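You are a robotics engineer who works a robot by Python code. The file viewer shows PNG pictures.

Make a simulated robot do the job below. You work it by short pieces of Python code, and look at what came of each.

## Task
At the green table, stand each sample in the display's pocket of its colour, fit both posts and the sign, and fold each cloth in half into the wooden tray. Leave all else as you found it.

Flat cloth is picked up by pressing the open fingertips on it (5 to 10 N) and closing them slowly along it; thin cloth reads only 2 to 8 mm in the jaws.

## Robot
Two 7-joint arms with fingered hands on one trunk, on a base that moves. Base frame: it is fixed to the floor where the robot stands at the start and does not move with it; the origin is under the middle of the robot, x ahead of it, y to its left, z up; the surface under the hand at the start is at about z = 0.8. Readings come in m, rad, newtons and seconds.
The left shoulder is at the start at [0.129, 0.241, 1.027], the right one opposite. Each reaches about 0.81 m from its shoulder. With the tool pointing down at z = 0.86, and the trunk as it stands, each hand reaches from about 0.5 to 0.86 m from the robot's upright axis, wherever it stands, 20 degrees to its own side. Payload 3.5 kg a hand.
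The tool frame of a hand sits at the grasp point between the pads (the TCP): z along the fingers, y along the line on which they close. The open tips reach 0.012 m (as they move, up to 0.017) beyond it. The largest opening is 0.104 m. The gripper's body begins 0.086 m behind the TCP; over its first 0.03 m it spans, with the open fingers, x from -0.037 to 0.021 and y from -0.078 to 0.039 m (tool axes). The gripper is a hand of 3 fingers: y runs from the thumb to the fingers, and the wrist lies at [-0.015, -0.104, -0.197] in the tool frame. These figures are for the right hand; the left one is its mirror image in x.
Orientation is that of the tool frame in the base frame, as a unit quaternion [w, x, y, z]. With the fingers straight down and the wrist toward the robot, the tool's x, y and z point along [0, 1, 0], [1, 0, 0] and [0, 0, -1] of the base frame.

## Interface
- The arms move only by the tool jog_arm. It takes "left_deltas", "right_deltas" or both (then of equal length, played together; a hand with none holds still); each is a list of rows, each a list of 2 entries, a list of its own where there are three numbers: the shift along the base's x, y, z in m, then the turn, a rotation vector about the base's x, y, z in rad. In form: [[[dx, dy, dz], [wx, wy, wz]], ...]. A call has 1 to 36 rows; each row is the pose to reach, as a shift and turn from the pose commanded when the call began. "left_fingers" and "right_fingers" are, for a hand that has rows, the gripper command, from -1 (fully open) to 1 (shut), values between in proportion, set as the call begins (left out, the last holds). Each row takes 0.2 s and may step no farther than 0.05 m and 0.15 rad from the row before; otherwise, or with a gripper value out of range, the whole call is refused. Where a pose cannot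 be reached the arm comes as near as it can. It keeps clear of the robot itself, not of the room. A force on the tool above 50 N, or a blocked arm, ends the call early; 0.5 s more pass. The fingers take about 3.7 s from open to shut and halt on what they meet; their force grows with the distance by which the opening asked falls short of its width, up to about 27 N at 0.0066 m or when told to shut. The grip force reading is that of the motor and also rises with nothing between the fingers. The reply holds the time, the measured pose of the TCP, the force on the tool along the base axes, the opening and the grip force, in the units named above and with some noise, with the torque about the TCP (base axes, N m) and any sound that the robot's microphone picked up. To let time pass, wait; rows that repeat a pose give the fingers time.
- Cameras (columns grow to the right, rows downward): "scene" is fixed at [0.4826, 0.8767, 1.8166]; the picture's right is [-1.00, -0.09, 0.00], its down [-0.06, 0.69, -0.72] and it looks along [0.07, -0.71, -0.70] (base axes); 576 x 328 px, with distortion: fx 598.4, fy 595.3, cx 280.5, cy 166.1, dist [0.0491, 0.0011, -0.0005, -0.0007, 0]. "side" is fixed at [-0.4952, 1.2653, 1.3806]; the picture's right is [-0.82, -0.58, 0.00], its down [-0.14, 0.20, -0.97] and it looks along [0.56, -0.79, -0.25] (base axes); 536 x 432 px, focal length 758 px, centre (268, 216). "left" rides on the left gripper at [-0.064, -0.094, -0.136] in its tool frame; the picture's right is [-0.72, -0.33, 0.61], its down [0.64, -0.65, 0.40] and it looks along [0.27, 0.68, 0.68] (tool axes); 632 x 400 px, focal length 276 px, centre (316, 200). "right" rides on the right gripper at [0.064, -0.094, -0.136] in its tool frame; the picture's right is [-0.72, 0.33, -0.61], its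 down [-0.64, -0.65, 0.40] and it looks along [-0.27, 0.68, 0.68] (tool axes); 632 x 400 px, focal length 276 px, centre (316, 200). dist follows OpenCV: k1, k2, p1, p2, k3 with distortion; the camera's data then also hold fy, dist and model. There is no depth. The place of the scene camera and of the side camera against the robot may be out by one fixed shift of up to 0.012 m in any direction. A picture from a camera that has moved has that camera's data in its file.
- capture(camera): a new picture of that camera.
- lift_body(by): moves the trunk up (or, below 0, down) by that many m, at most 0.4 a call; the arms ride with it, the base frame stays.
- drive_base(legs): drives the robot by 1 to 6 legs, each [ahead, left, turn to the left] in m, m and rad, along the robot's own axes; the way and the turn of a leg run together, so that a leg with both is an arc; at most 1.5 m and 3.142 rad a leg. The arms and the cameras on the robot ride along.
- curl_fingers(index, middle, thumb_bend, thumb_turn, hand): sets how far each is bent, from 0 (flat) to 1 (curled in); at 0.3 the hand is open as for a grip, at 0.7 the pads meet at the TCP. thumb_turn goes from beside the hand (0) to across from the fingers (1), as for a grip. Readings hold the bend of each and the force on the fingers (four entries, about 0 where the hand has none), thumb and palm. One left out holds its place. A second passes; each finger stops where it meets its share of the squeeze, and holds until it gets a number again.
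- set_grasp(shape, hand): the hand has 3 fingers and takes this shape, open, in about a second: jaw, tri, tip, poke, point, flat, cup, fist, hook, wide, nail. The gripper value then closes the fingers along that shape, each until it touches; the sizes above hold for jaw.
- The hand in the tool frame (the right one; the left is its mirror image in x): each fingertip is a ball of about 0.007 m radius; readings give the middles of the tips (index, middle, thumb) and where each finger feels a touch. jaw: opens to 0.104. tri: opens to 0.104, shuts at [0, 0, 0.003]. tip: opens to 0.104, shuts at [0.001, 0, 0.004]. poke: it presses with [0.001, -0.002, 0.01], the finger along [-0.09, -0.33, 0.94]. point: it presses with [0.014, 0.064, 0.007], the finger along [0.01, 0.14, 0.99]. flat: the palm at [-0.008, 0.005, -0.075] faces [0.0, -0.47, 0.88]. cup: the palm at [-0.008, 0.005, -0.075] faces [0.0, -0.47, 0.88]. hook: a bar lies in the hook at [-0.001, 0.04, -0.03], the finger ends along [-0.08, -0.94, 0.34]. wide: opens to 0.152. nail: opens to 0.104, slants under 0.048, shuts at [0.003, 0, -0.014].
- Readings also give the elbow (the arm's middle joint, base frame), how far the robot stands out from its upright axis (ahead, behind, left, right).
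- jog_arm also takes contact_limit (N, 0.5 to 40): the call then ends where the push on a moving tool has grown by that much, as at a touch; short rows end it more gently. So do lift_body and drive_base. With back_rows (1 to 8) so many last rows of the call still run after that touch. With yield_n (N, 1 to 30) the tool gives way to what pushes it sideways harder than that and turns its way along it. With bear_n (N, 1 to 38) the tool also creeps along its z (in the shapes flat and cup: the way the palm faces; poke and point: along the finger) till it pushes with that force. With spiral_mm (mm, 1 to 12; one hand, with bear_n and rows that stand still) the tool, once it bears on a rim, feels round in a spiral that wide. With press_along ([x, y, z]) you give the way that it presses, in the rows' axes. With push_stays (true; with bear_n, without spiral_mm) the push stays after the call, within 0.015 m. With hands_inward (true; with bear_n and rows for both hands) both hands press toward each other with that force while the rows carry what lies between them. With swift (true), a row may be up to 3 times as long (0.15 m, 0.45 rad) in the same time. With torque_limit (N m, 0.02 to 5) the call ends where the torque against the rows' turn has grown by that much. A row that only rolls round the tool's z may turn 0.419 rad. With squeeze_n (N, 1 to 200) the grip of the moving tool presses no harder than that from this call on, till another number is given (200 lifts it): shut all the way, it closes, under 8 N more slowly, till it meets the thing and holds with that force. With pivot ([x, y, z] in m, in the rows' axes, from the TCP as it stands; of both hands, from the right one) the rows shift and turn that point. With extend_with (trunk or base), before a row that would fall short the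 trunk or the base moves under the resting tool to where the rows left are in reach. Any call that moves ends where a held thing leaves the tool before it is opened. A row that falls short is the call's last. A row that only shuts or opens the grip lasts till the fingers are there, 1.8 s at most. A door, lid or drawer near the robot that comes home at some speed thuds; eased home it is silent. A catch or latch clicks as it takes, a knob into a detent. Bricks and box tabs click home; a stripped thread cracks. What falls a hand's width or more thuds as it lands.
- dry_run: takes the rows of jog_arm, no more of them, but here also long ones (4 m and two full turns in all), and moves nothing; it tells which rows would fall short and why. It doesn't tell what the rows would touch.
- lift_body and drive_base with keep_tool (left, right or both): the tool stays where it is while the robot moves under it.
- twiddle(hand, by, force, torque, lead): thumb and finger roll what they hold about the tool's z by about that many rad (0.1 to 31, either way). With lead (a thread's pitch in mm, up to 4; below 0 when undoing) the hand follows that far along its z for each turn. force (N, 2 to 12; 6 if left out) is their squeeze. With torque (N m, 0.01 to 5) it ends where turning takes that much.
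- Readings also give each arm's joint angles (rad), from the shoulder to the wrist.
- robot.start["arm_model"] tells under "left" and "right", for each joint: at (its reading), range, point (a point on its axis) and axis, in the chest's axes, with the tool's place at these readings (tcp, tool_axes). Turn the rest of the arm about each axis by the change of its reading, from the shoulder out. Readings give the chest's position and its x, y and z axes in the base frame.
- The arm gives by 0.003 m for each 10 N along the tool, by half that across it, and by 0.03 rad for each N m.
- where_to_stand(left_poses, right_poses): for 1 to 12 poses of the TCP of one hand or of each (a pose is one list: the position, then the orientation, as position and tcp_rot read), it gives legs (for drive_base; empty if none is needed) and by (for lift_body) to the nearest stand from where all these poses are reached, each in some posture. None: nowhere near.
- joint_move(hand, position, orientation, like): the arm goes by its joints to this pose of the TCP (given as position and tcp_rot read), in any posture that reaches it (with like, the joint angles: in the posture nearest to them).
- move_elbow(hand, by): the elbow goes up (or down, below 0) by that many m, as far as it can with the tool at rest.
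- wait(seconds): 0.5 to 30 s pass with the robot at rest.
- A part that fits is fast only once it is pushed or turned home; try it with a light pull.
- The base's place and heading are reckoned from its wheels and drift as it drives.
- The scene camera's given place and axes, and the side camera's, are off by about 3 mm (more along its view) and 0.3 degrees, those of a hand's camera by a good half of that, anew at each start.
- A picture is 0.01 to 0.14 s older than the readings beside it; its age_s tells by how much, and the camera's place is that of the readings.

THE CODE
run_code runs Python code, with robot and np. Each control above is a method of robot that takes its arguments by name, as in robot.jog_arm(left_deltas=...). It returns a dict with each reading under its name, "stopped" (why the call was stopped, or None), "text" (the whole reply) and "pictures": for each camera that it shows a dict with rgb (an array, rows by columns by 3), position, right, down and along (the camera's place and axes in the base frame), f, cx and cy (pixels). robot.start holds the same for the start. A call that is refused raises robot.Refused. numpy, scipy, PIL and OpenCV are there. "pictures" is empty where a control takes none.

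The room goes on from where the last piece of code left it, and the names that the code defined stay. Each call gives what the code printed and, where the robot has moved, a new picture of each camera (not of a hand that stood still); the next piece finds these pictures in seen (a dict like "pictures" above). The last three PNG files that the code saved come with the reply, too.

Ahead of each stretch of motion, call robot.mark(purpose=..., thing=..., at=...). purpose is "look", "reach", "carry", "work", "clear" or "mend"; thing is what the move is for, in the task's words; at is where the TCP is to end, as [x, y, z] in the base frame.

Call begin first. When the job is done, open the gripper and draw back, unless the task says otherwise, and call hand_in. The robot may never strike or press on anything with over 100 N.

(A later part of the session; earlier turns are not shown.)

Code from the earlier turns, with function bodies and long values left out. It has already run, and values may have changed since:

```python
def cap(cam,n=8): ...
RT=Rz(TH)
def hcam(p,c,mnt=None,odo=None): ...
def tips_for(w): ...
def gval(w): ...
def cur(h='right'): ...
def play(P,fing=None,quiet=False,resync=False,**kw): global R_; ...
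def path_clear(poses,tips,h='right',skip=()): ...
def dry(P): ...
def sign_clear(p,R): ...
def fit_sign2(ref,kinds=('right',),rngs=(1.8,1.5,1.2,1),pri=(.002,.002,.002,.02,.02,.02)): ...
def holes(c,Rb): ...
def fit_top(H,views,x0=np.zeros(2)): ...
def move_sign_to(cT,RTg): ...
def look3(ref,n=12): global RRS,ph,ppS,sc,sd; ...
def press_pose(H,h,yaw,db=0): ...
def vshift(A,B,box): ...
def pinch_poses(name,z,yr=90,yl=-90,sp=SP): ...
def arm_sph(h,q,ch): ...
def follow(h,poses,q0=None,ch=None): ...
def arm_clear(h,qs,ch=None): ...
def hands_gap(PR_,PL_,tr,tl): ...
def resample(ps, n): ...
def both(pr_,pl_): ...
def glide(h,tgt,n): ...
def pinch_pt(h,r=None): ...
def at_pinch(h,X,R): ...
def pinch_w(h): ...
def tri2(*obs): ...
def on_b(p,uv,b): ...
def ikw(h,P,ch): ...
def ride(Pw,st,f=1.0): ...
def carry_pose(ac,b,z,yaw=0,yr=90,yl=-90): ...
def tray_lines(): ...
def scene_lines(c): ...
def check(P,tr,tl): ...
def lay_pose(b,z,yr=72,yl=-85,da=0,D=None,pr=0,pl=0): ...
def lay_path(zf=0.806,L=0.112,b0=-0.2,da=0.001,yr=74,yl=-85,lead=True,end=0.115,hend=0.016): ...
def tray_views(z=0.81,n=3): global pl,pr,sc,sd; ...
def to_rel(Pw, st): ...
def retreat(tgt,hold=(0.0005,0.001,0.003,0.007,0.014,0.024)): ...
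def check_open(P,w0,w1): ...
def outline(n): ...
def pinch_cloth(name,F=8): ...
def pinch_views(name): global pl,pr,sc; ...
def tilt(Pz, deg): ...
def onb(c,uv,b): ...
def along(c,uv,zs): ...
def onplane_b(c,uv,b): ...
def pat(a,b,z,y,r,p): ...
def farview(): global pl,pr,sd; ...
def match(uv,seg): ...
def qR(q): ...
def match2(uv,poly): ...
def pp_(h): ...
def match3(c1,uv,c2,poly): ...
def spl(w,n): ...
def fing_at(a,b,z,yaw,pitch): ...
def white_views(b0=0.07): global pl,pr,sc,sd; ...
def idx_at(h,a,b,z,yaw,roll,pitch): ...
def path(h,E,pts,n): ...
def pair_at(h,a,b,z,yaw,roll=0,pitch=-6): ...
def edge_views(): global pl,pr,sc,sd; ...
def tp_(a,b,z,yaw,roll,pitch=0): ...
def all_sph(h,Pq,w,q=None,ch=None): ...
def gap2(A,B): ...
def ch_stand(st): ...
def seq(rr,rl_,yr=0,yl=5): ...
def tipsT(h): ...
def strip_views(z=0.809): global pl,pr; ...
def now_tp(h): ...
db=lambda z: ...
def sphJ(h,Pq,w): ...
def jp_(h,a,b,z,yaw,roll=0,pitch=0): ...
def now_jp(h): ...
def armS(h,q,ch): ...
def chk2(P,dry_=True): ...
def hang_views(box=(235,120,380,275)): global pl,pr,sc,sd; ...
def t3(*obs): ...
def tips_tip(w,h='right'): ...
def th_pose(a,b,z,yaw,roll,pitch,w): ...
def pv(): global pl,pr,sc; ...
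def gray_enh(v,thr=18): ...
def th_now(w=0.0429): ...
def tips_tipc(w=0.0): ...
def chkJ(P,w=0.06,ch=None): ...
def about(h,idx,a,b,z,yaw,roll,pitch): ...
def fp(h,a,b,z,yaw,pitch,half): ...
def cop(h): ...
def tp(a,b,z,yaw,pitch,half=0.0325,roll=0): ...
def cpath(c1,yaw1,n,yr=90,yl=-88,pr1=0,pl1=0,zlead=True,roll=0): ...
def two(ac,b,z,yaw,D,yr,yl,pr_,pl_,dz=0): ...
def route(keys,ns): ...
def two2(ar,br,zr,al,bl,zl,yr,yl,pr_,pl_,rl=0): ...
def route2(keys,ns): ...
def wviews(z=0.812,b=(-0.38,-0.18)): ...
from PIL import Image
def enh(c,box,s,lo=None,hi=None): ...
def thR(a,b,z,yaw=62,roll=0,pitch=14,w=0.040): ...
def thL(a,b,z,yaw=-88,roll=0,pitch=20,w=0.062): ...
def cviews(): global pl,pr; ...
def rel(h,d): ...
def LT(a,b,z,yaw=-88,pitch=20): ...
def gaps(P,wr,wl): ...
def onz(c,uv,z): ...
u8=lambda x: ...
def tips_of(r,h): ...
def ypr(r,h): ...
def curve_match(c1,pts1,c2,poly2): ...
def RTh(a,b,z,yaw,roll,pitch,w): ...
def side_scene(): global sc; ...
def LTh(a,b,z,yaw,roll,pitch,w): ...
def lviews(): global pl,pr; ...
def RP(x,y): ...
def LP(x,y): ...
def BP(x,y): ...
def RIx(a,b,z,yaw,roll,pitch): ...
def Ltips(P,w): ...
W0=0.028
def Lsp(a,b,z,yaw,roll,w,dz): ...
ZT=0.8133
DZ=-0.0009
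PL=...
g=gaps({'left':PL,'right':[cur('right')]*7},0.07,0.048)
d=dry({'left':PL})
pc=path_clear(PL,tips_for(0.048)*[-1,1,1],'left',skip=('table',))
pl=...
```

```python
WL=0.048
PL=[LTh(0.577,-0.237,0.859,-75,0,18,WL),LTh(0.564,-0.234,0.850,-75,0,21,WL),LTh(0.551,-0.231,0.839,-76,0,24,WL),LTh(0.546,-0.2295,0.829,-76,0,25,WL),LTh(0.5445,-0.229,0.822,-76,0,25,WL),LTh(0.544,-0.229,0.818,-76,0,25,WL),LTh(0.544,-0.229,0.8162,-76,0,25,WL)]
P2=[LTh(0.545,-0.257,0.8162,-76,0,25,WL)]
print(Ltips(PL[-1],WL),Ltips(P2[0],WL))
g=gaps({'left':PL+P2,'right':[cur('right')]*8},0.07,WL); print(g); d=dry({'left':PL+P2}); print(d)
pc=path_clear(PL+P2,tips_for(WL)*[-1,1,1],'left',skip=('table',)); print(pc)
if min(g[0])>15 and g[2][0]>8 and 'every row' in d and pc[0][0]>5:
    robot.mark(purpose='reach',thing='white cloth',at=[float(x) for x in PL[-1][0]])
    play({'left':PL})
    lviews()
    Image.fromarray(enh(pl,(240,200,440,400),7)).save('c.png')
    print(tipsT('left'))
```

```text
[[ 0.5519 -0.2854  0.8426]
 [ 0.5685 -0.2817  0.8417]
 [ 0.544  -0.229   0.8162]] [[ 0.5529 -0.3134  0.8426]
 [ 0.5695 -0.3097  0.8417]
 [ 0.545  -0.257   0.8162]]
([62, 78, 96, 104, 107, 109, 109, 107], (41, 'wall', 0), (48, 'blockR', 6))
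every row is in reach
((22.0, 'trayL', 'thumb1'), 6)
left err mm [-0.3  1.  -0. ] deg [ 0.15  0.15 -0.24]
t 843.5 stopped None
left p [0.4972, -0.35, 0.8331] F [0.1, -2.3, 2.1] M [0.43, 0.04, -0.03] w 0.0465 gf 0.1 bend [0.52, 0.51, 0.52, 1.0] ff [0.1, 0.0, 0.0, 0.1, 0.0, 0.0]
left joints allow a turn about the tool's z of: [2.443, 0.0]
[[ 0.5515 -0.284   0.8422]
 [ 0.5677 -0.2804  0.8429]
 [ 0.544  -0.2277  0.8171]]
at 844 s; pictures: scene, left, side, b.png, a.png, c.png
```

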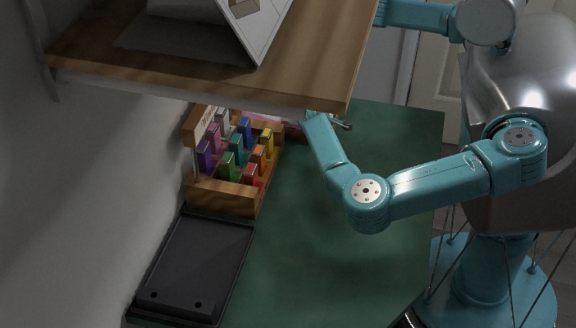

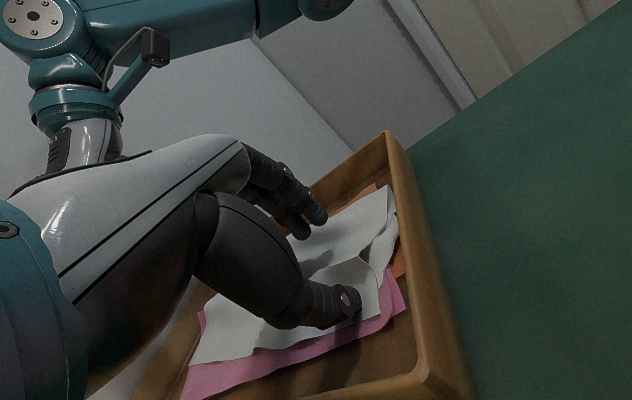

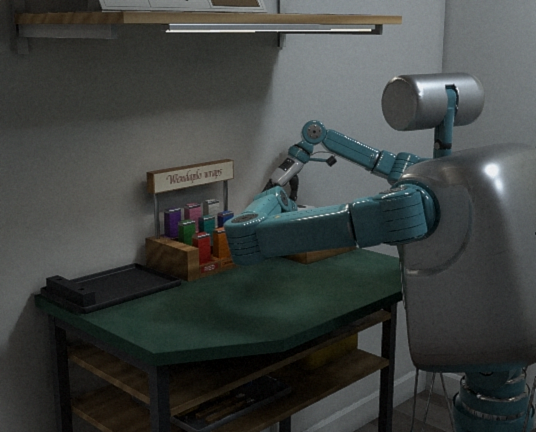

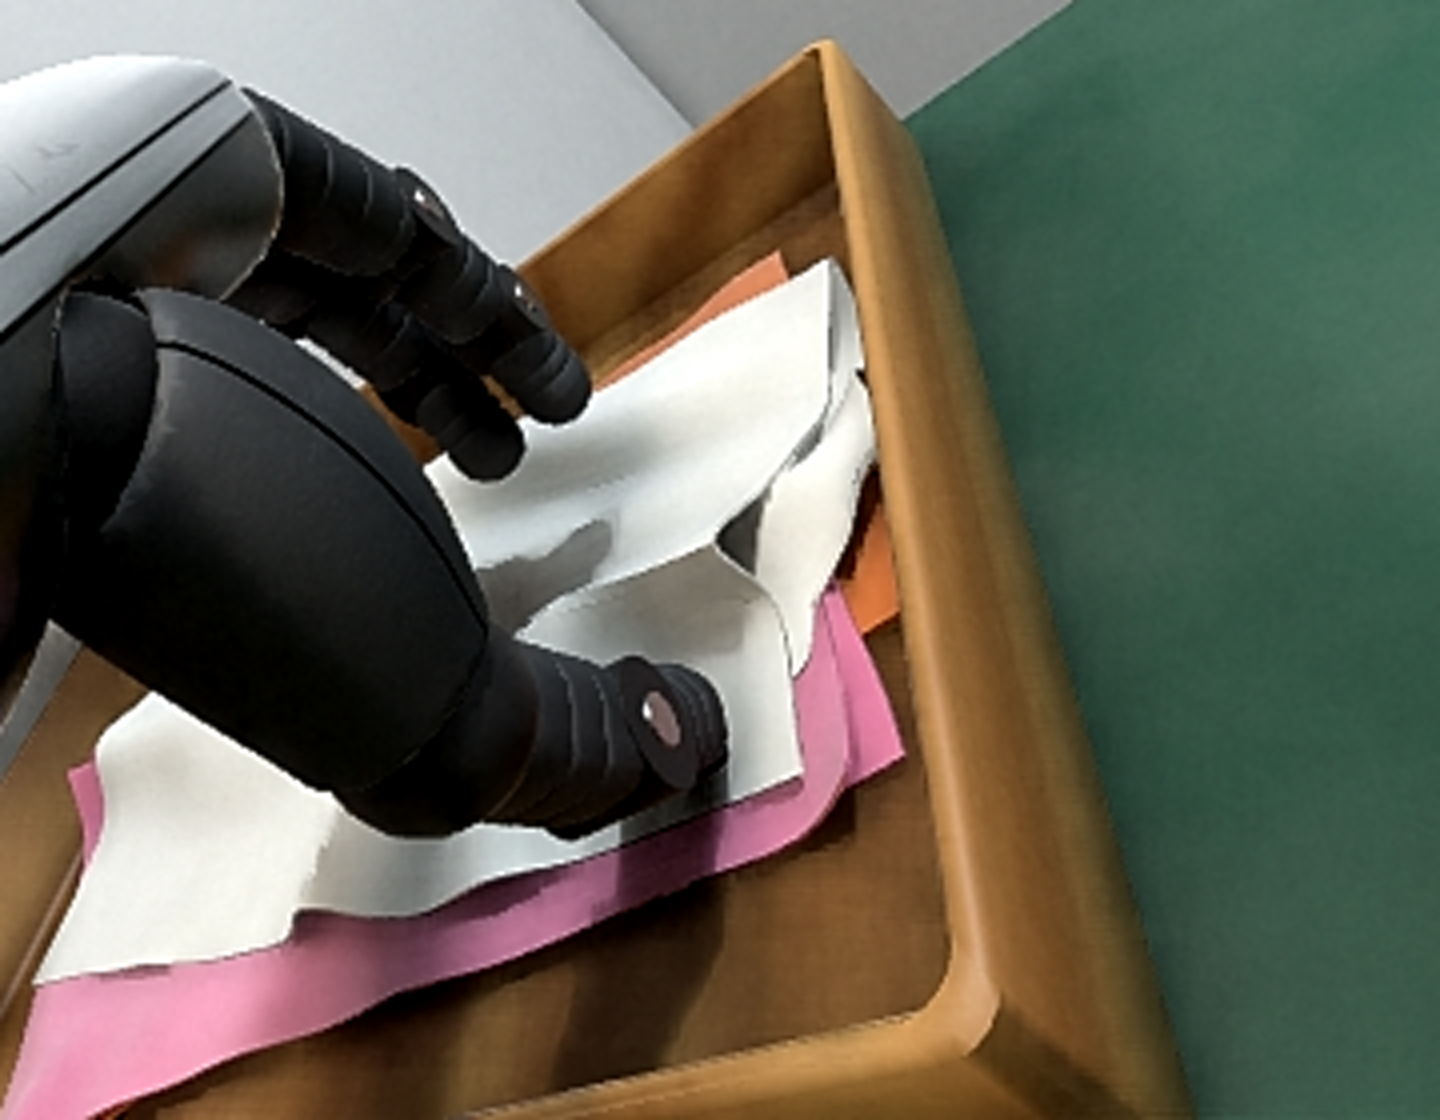

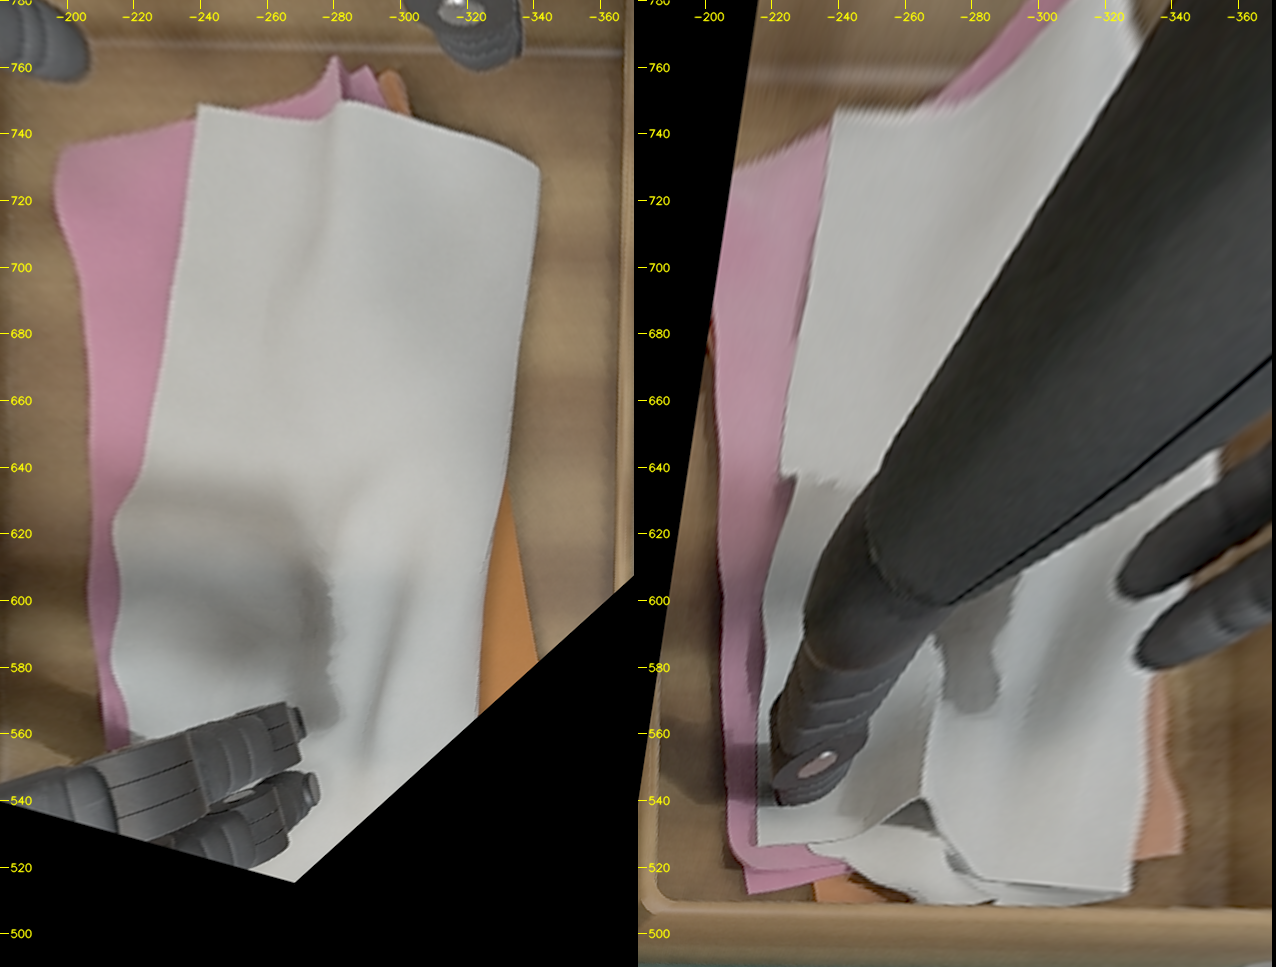

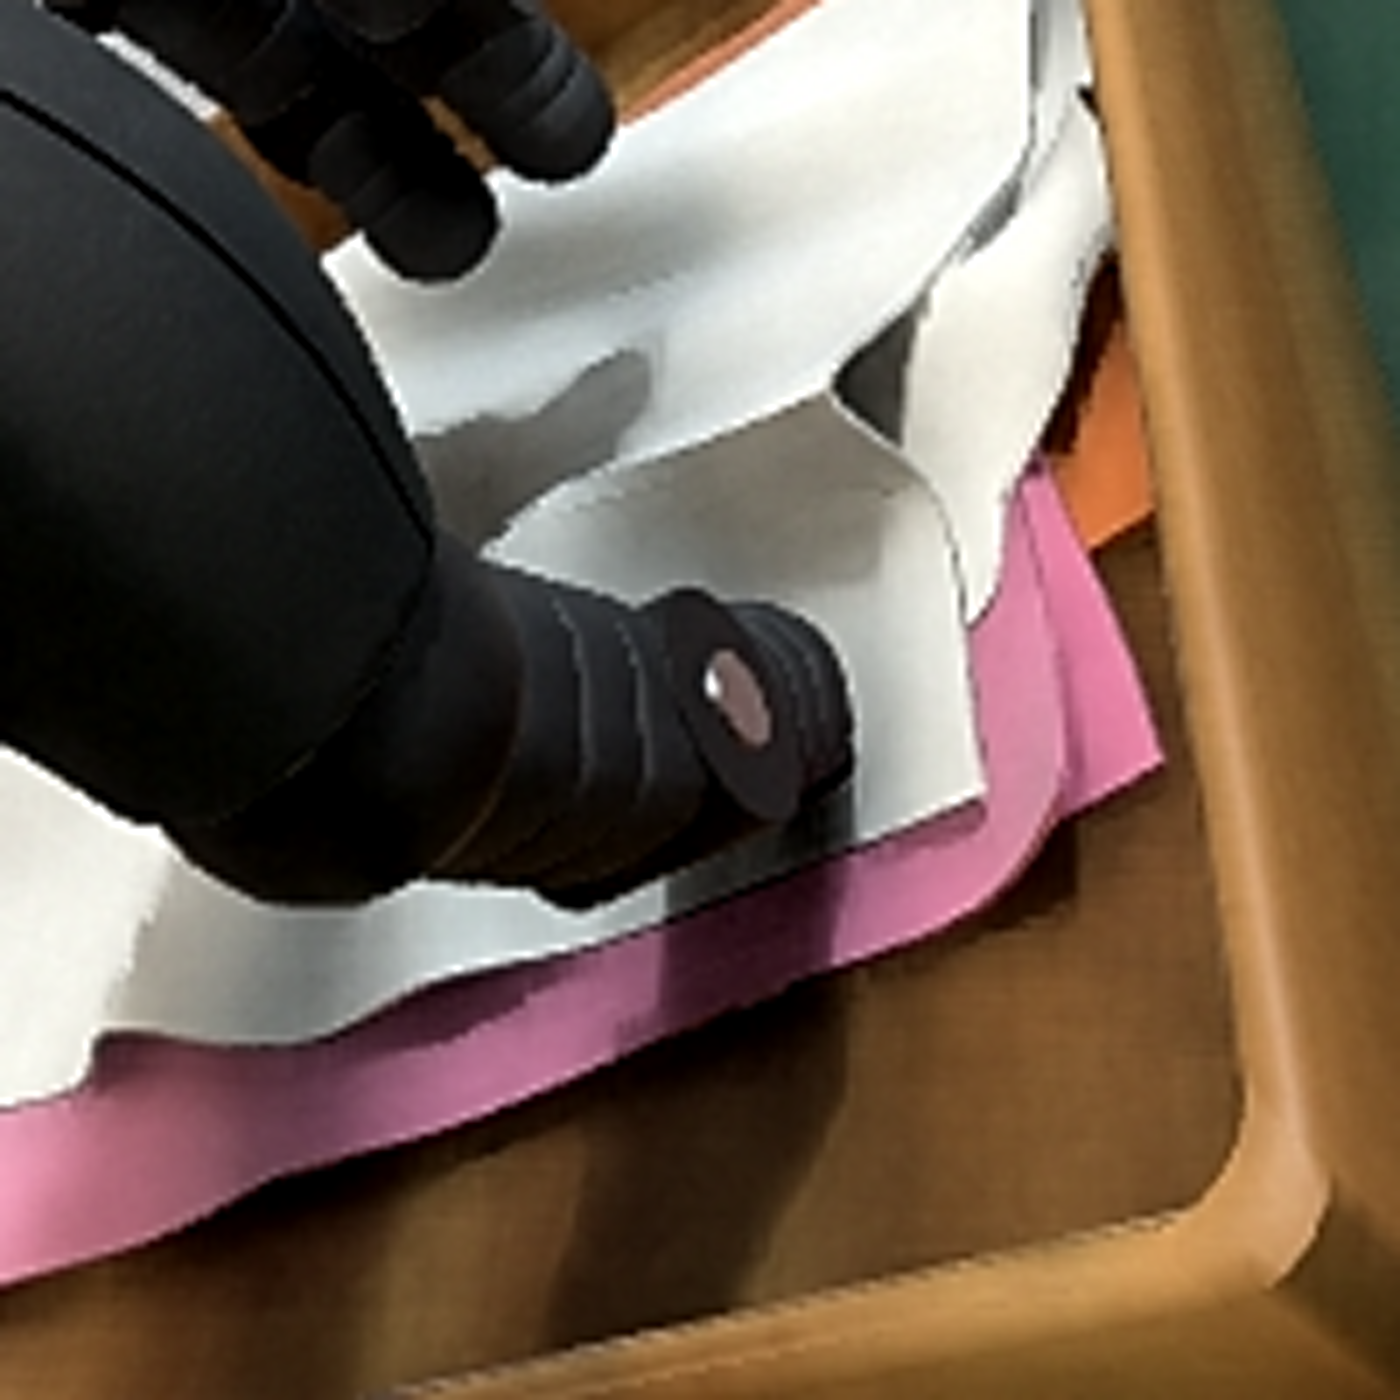

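```python
PL=[LTh(0.544,-0.229-0.015*x,0.8161,-76,0,25,WL) for x in (0.12,0.38,0.68,0.92,1.0)]
robot.mark(purpose='work',thing='white cloth',at=[float(x) for x in PL[-1][0]])
play({'left':PL})
lviews()
Image.fromarray(enh(pl,(240,200,440,400),7)).save('c.png')
print(tipsT('left'))
```

```text
left err mm [ 0.1  1.1 -0.5] deg [ 0.26  0.16 -0.24]
t 845.0 stopped None
left p [0.495, -0.3647, 0.8325] F [0.0, -0.8, 4.0] M [0.45, 0.06, -0.05] w 0.048 gf 0.1 bend [0.52, 0.51, 0.51, 1.0] ff [0.0, 0.1, 0.1, 0.0, 0.0, 0.1]
left joints allow a turn about the tool's z of: [2.443, 0.0]
[[ 0.5518 -0.2989  0.8415]
 [ 0.568  -0.2953  0.8422]
 [ 0.5444 -0.2415  0.8172]]
at 845 s; pictures: scene, left, side, b.png, a.png, c.png
```

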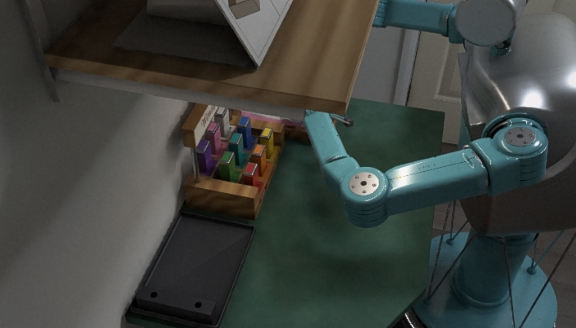

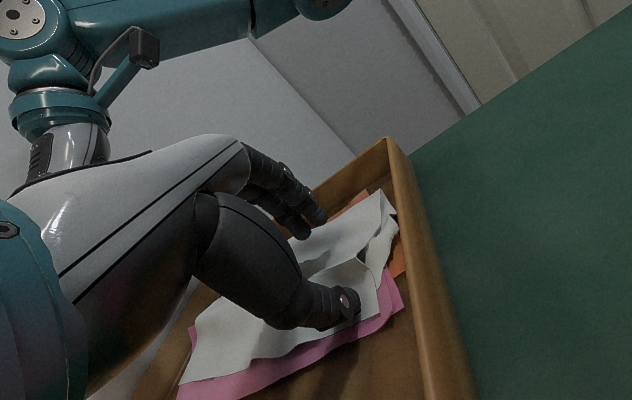

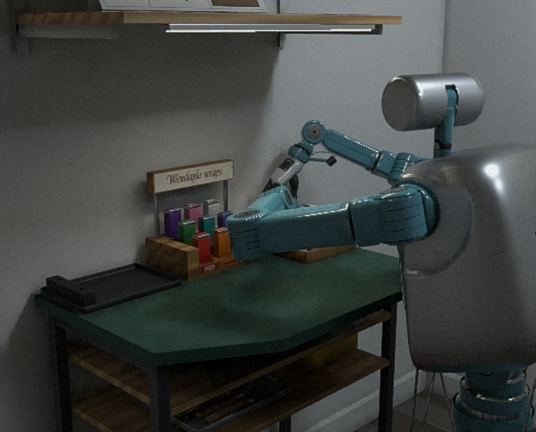

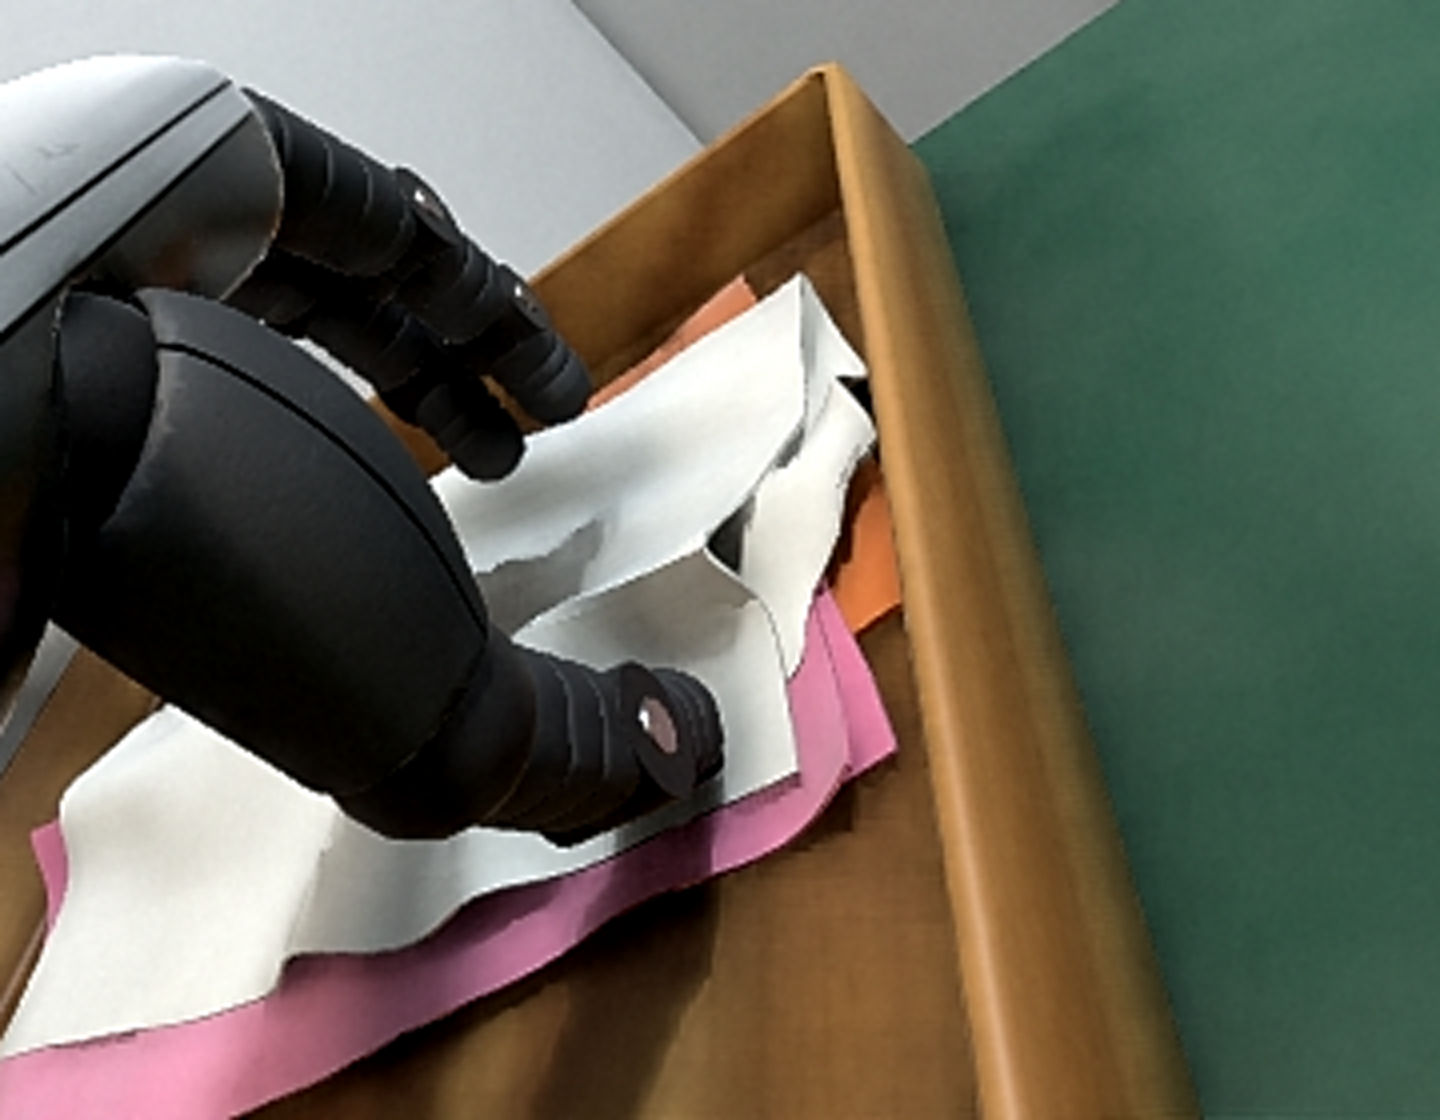

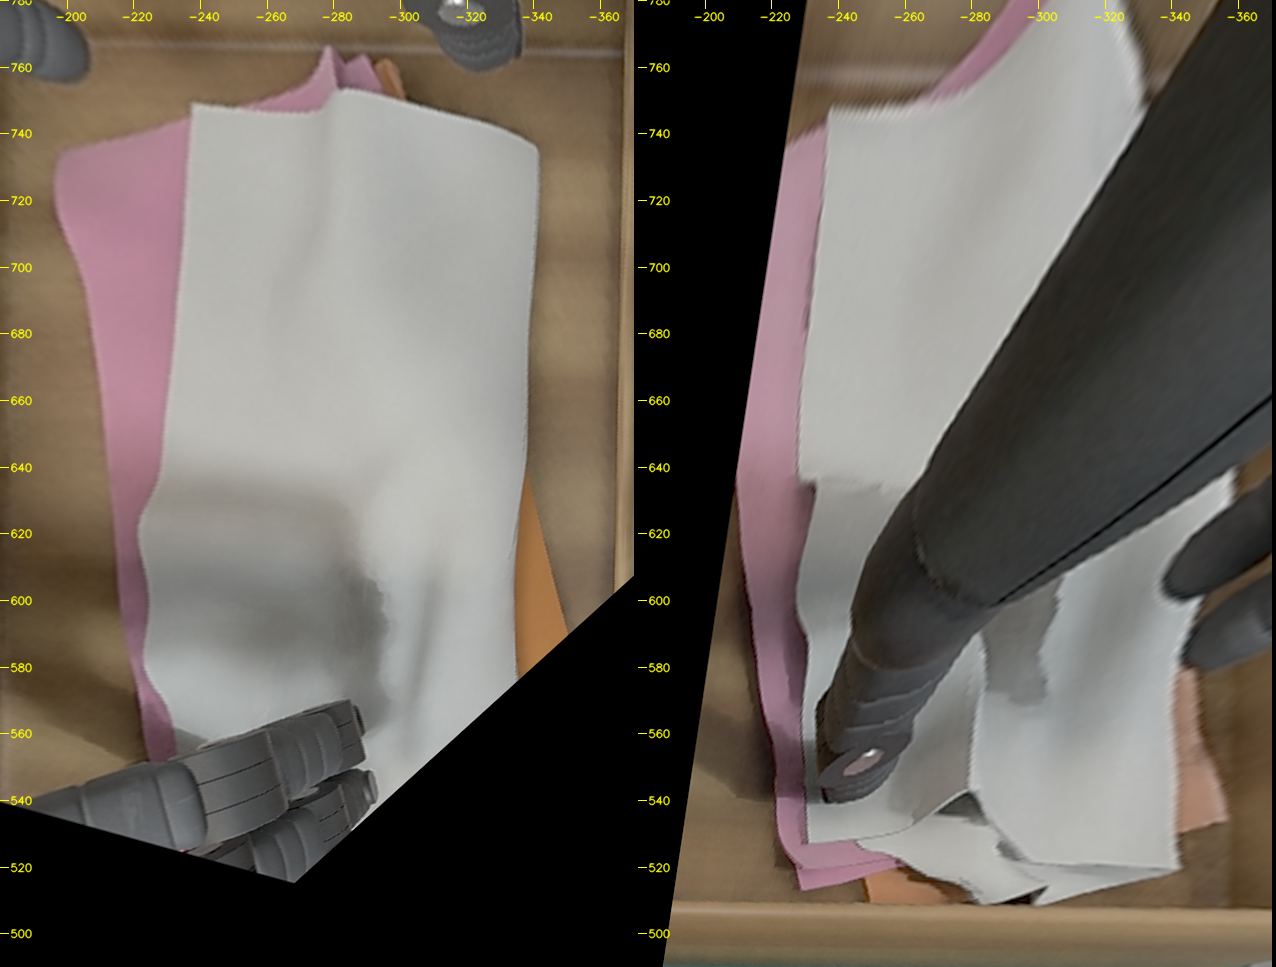

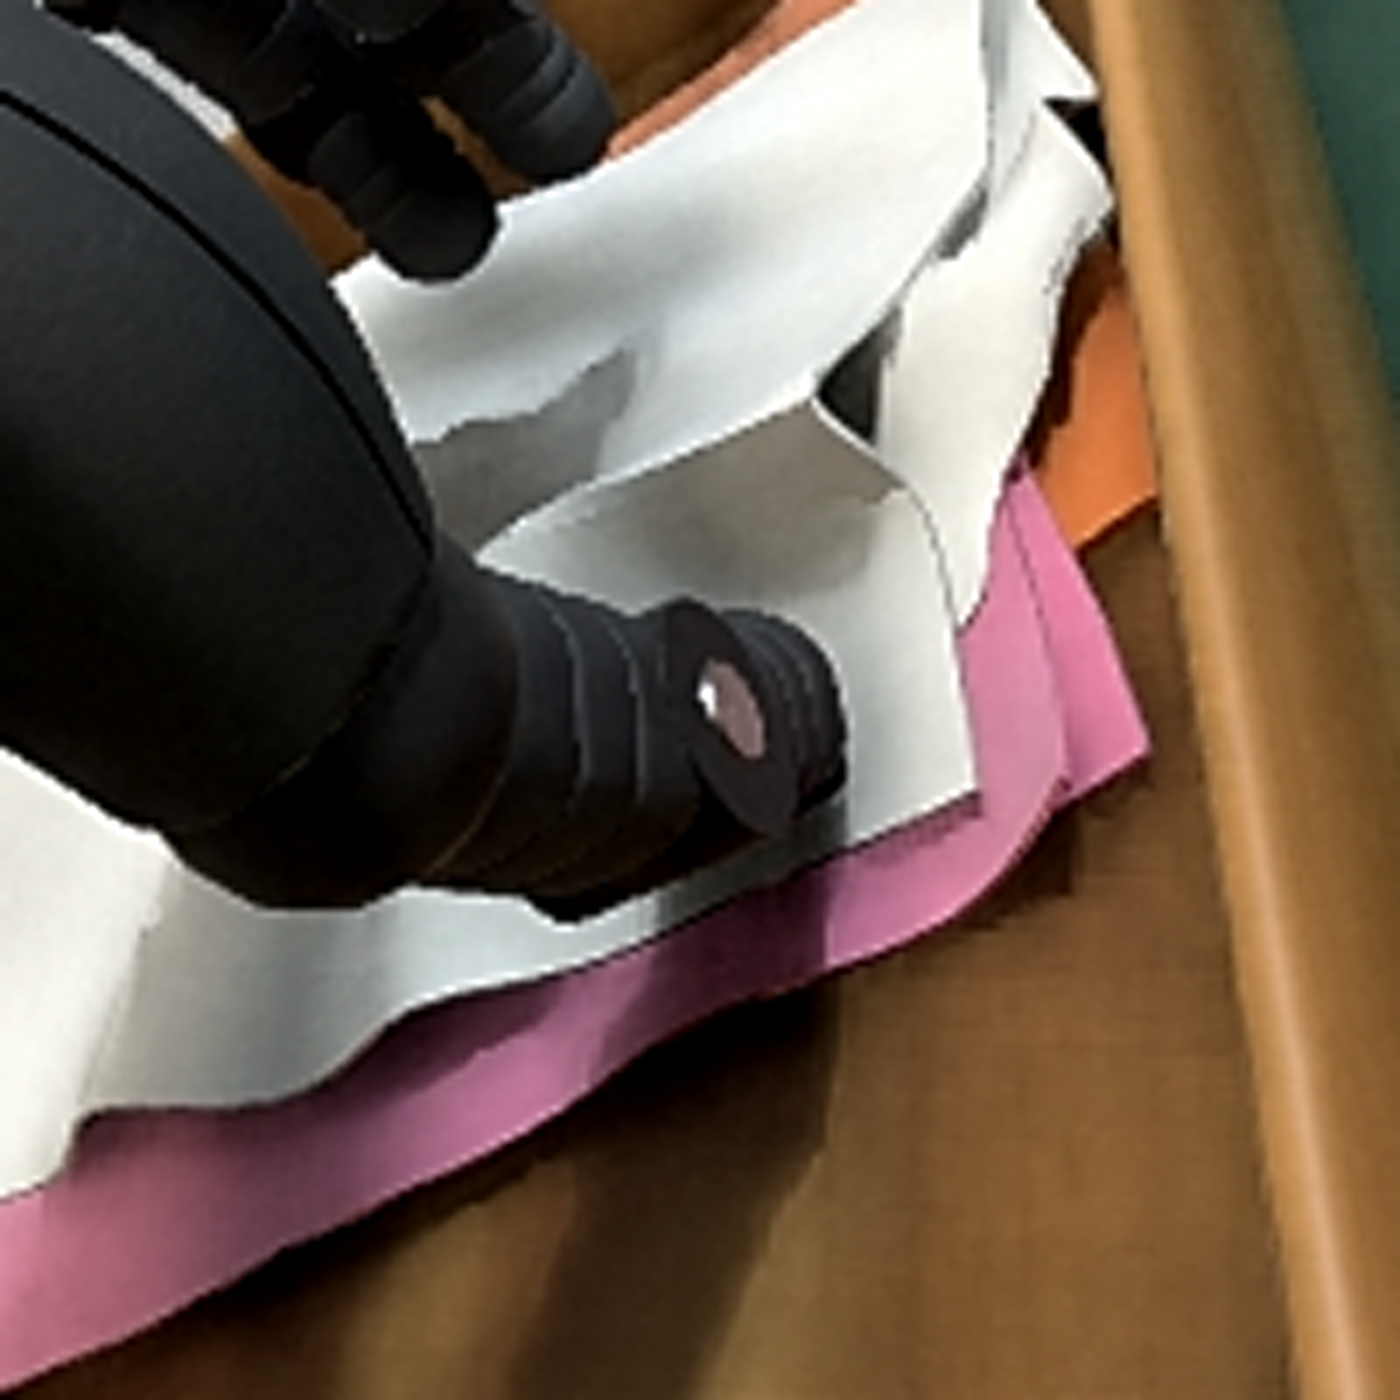

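```python
PL=[LTh(0.544,-0.244,0.8155,-76,0,25,WL)]+[LTh(0.544+0.002*x,-0.244+0.024*x,0.8149,-76,0,25,WL) for x in (0.08,0.28,0.52,0.76,0.94,1.0)]
print(path_clear(PL,tips_for(WL)*[-1,1,1],'left',skip=('table',)),arm_clear('left',follow('left',PL)),dry({'left':PL}))
robot.mark(purpose='mend',thing='cloths in the tray',at=[float(x) for x in PL[-1][0]])
play({'left':PL})
lviews()
Image.fromarray(enh(pl,(240,170,440,370),7)).save('c.png')
print(tipsT('left'))
```

```text
((13.8, 'trayL', 'thumb1'), 6) (46, 'blockR', 3) every row is in reach
left err mm [-0.2  0.2 -0.3] deg [ 0.15  0.15 -0.24]
t 846.7 stopped None
left p [0.5008, -0.3423, 0.8315] F [-0.2, -2.7, 2.5] M [0.42, 0.02, -0.02] w 0.0483 gf 0.0 bend [0.52, 0.51, 0.5, 1.0] ff [0.0, 0.1, 0.1, 0.0, 0.0, 0.0]
left joints allow a turn about the tool's z of: [2.443, -0.175]
[[ 0.5537 -0.2758  0.8406]
 [ 0.5699 -0.2722  0.8413]
 [ 0.5457 -0.219   0.8155]]
at 847 s; pictures: scene, left, side, b.png, a.png, c.png
```

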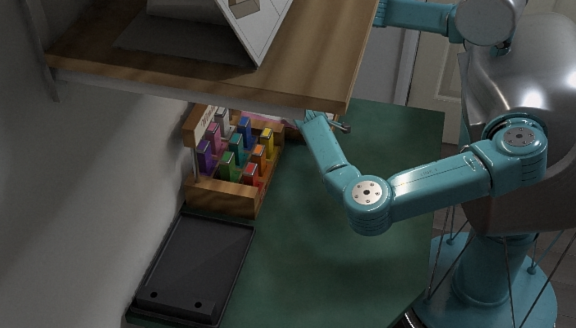

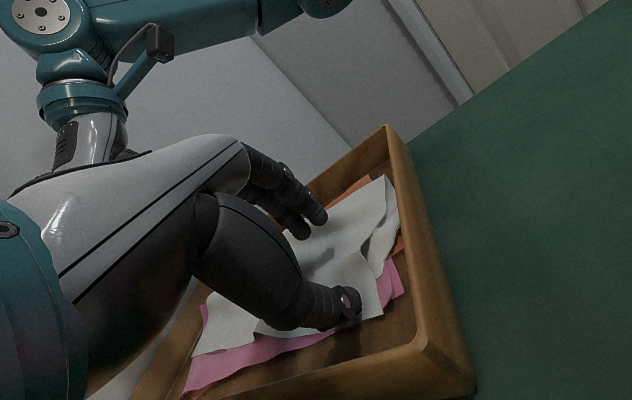

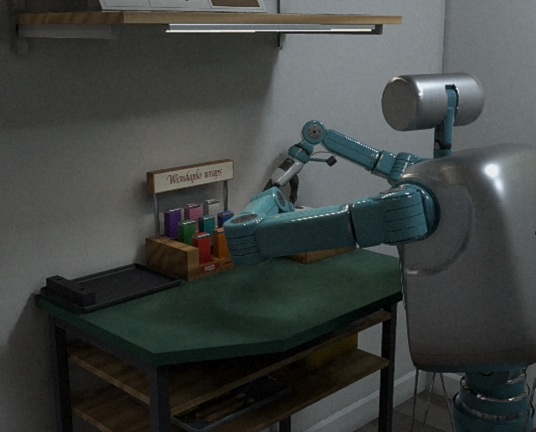

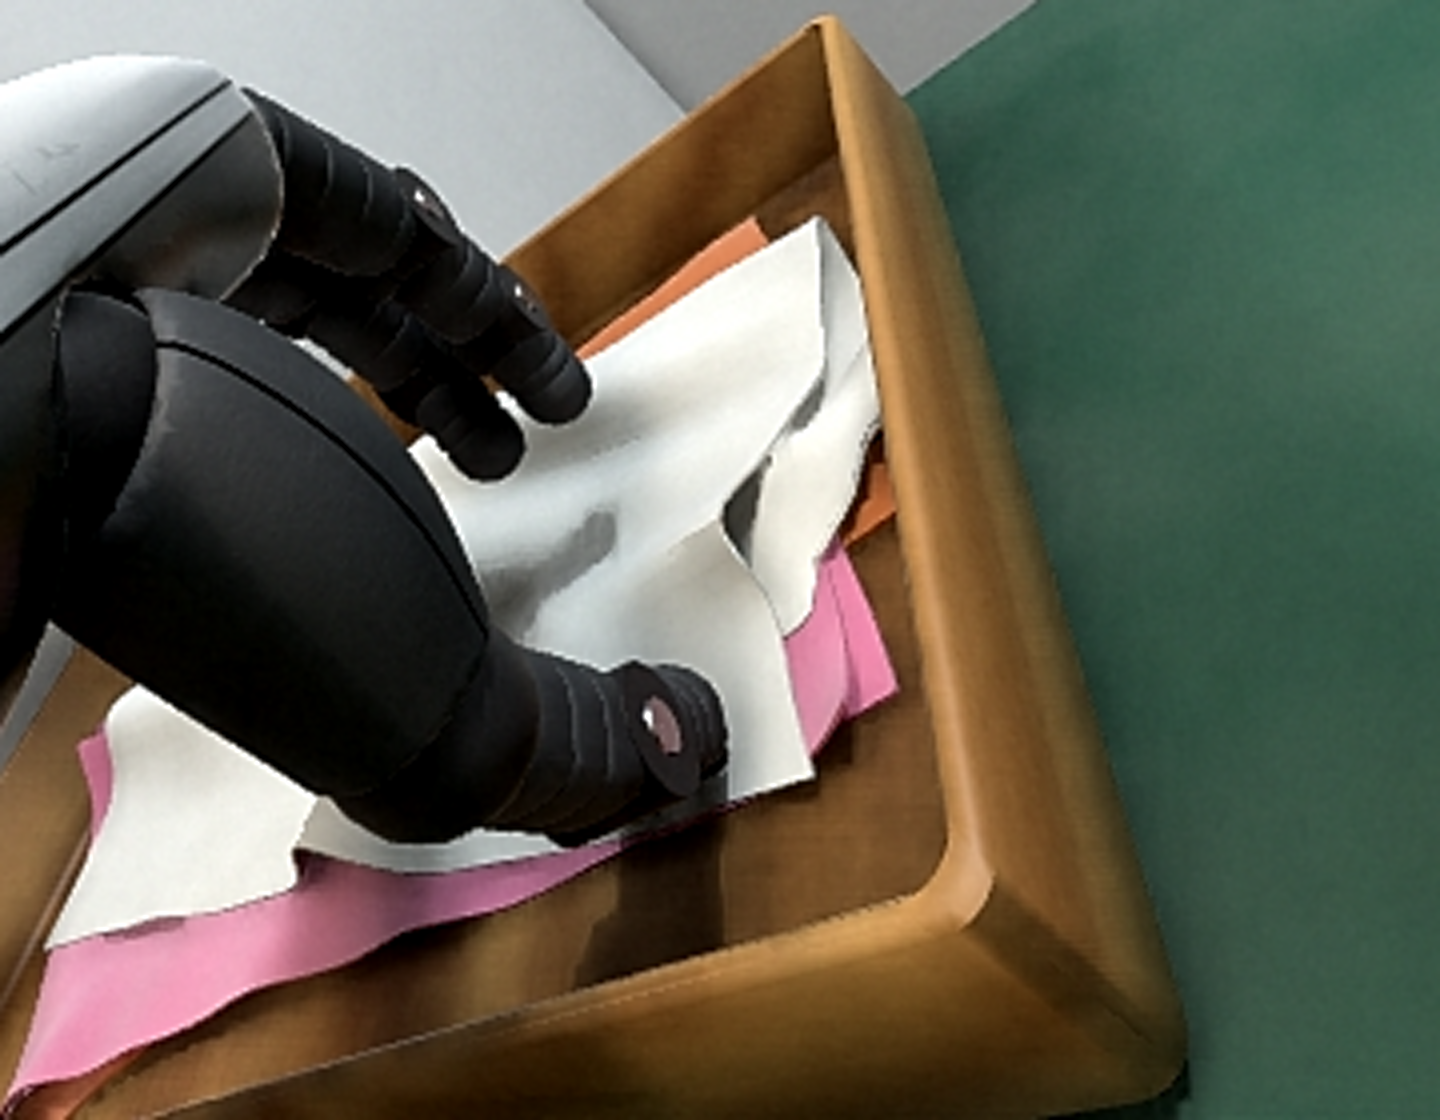

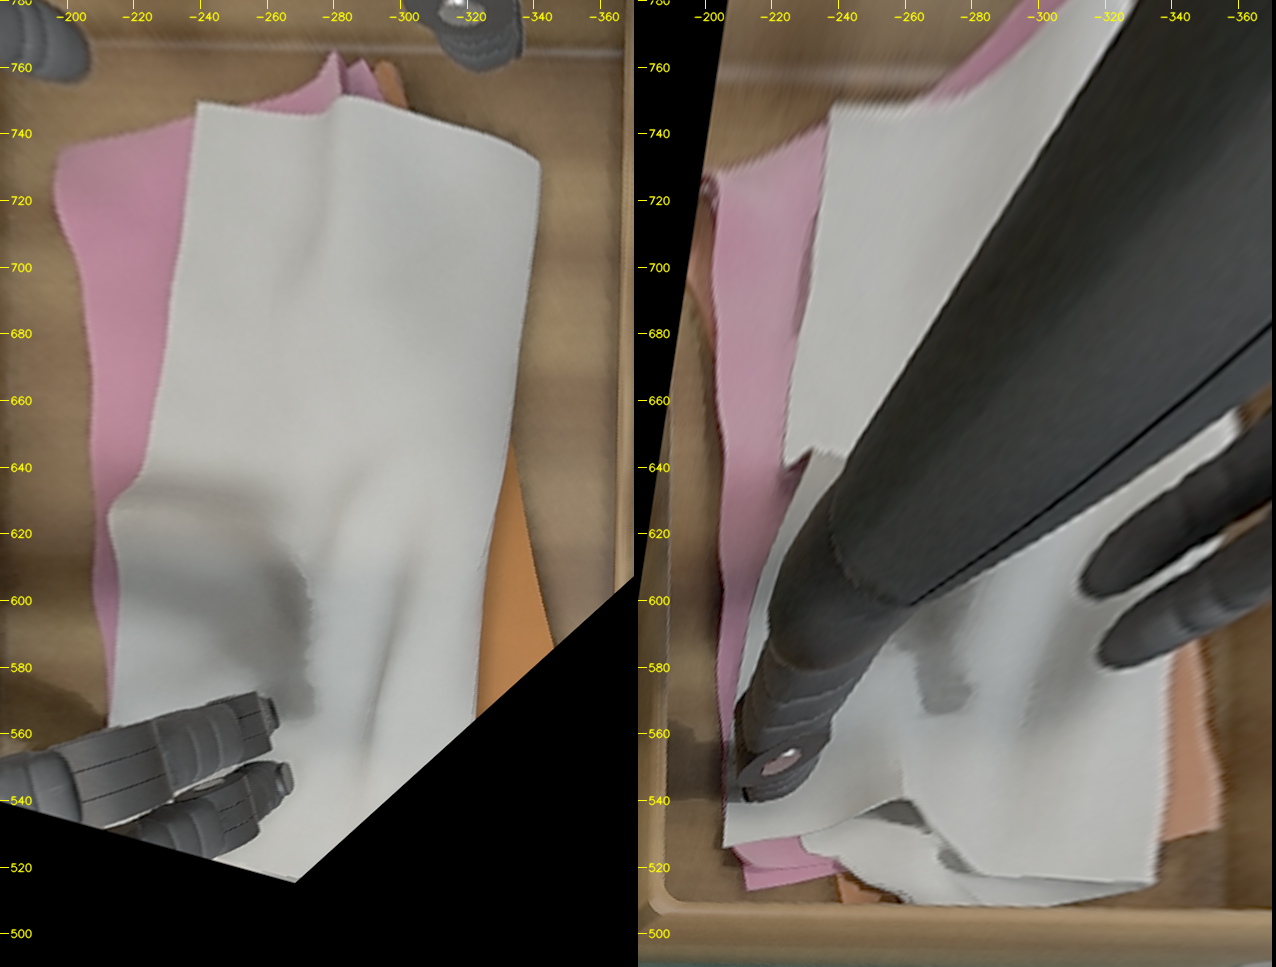

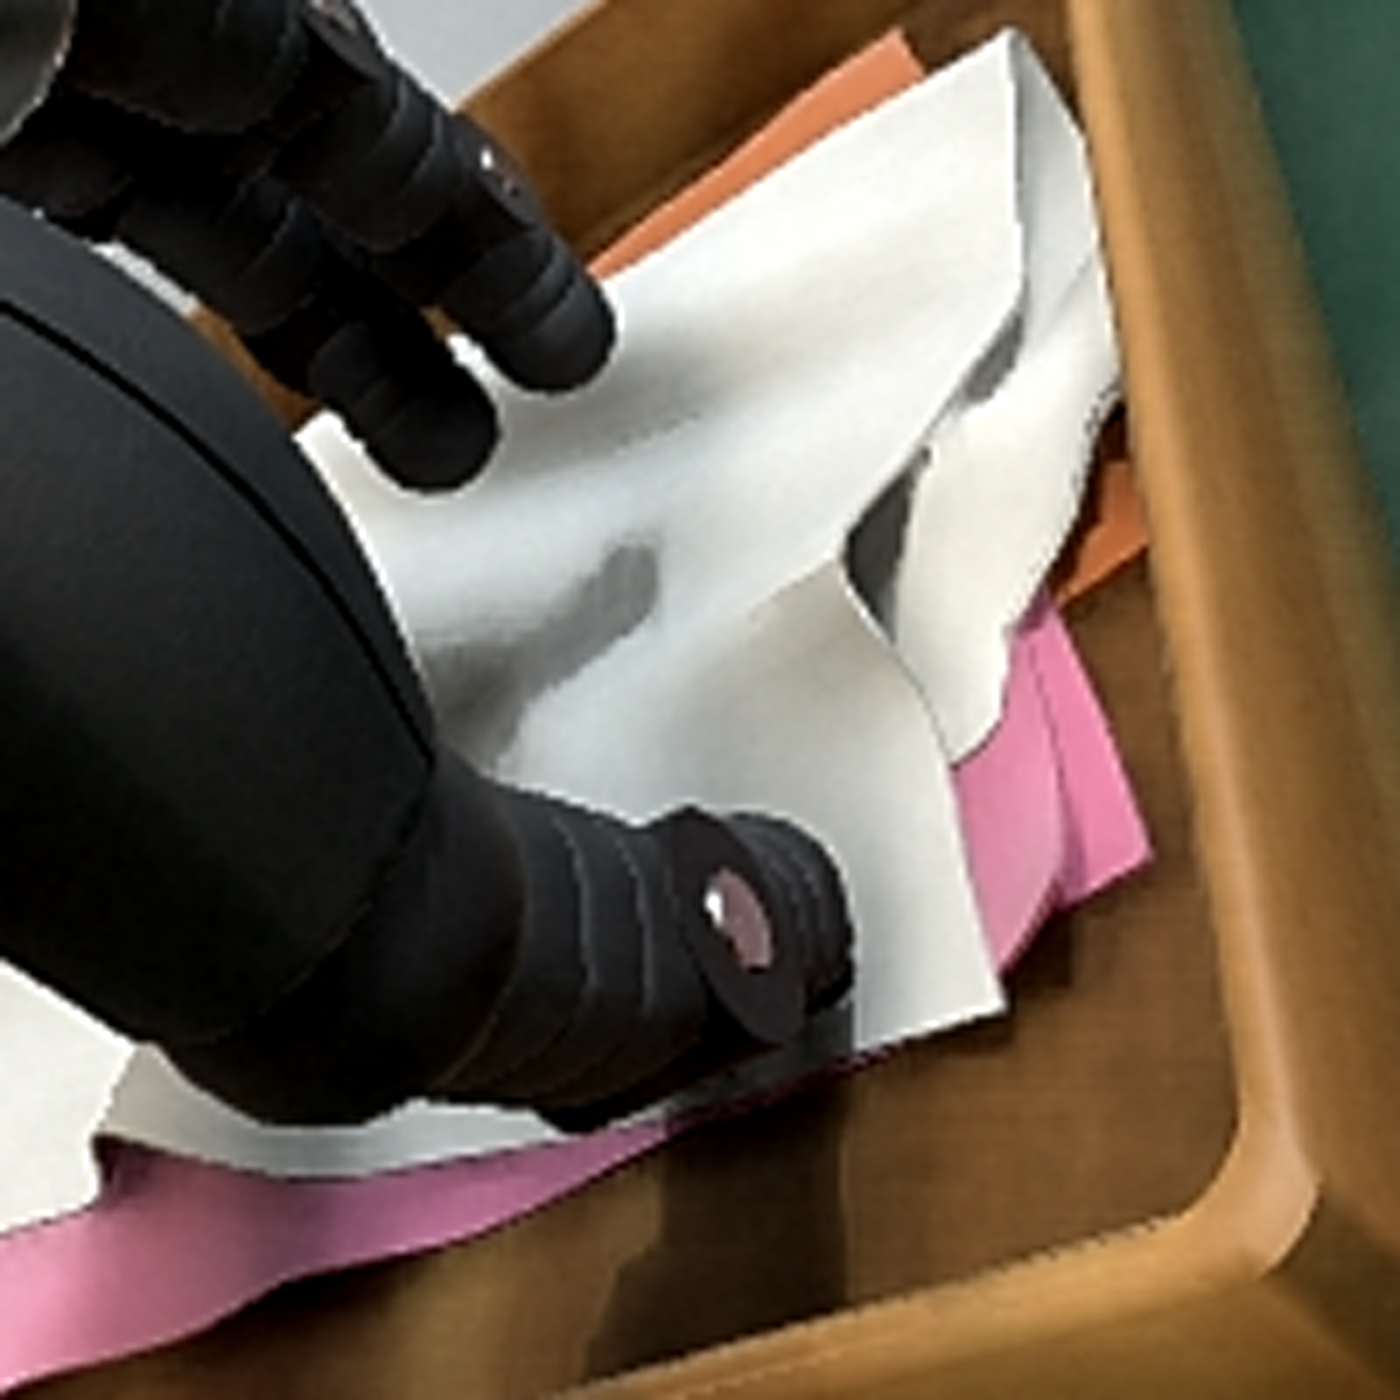

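```python
PL=[LTh(0.546,-0.220,0.8158,-76,0,25,WL)]+[LTh(0.546,-0.220-0.014*x,0.8161+0.0014*x,-76,0,25,WL) for x in (0.12,0.38,0.68,0.92,1.0)]
robot.mark(purpose='work',thing='white cloth',at=[float(x) for x in PL[-1][0]])
play({'left':PL})
lviews()
Image.fromarray(enh(pl,(240,170,440,370),7)).save('c.png')
print(tipsT('left'))
```

```text
left err mm [-0.3  0.5 -0.5] deg [ 0.15  0.15 -0.24]
t 848.2 stopped None
left p [0.4983, -0.3558, 0.8339] F [0.5, -1.6, 1.9] M [0.41, 0.08, -0.08] w 0.0483 gf 0.0 bend [0.52, 0.51, 0.5, 1.0] ff [0.0, 0.1, 0.0, 0.0, 0.1, 0.0]
left joints allow a turn about the tool's z of: [2.443, 0.0]
[[ 0.5535 -0.2895  0.843 ]
 [ 0.5697 -0.2859  0.8437]
 [ 0.5455 -0.2327  0.8179]]
at 848 s; pictures: scene, left, side, b.png, a.png, c.png
```

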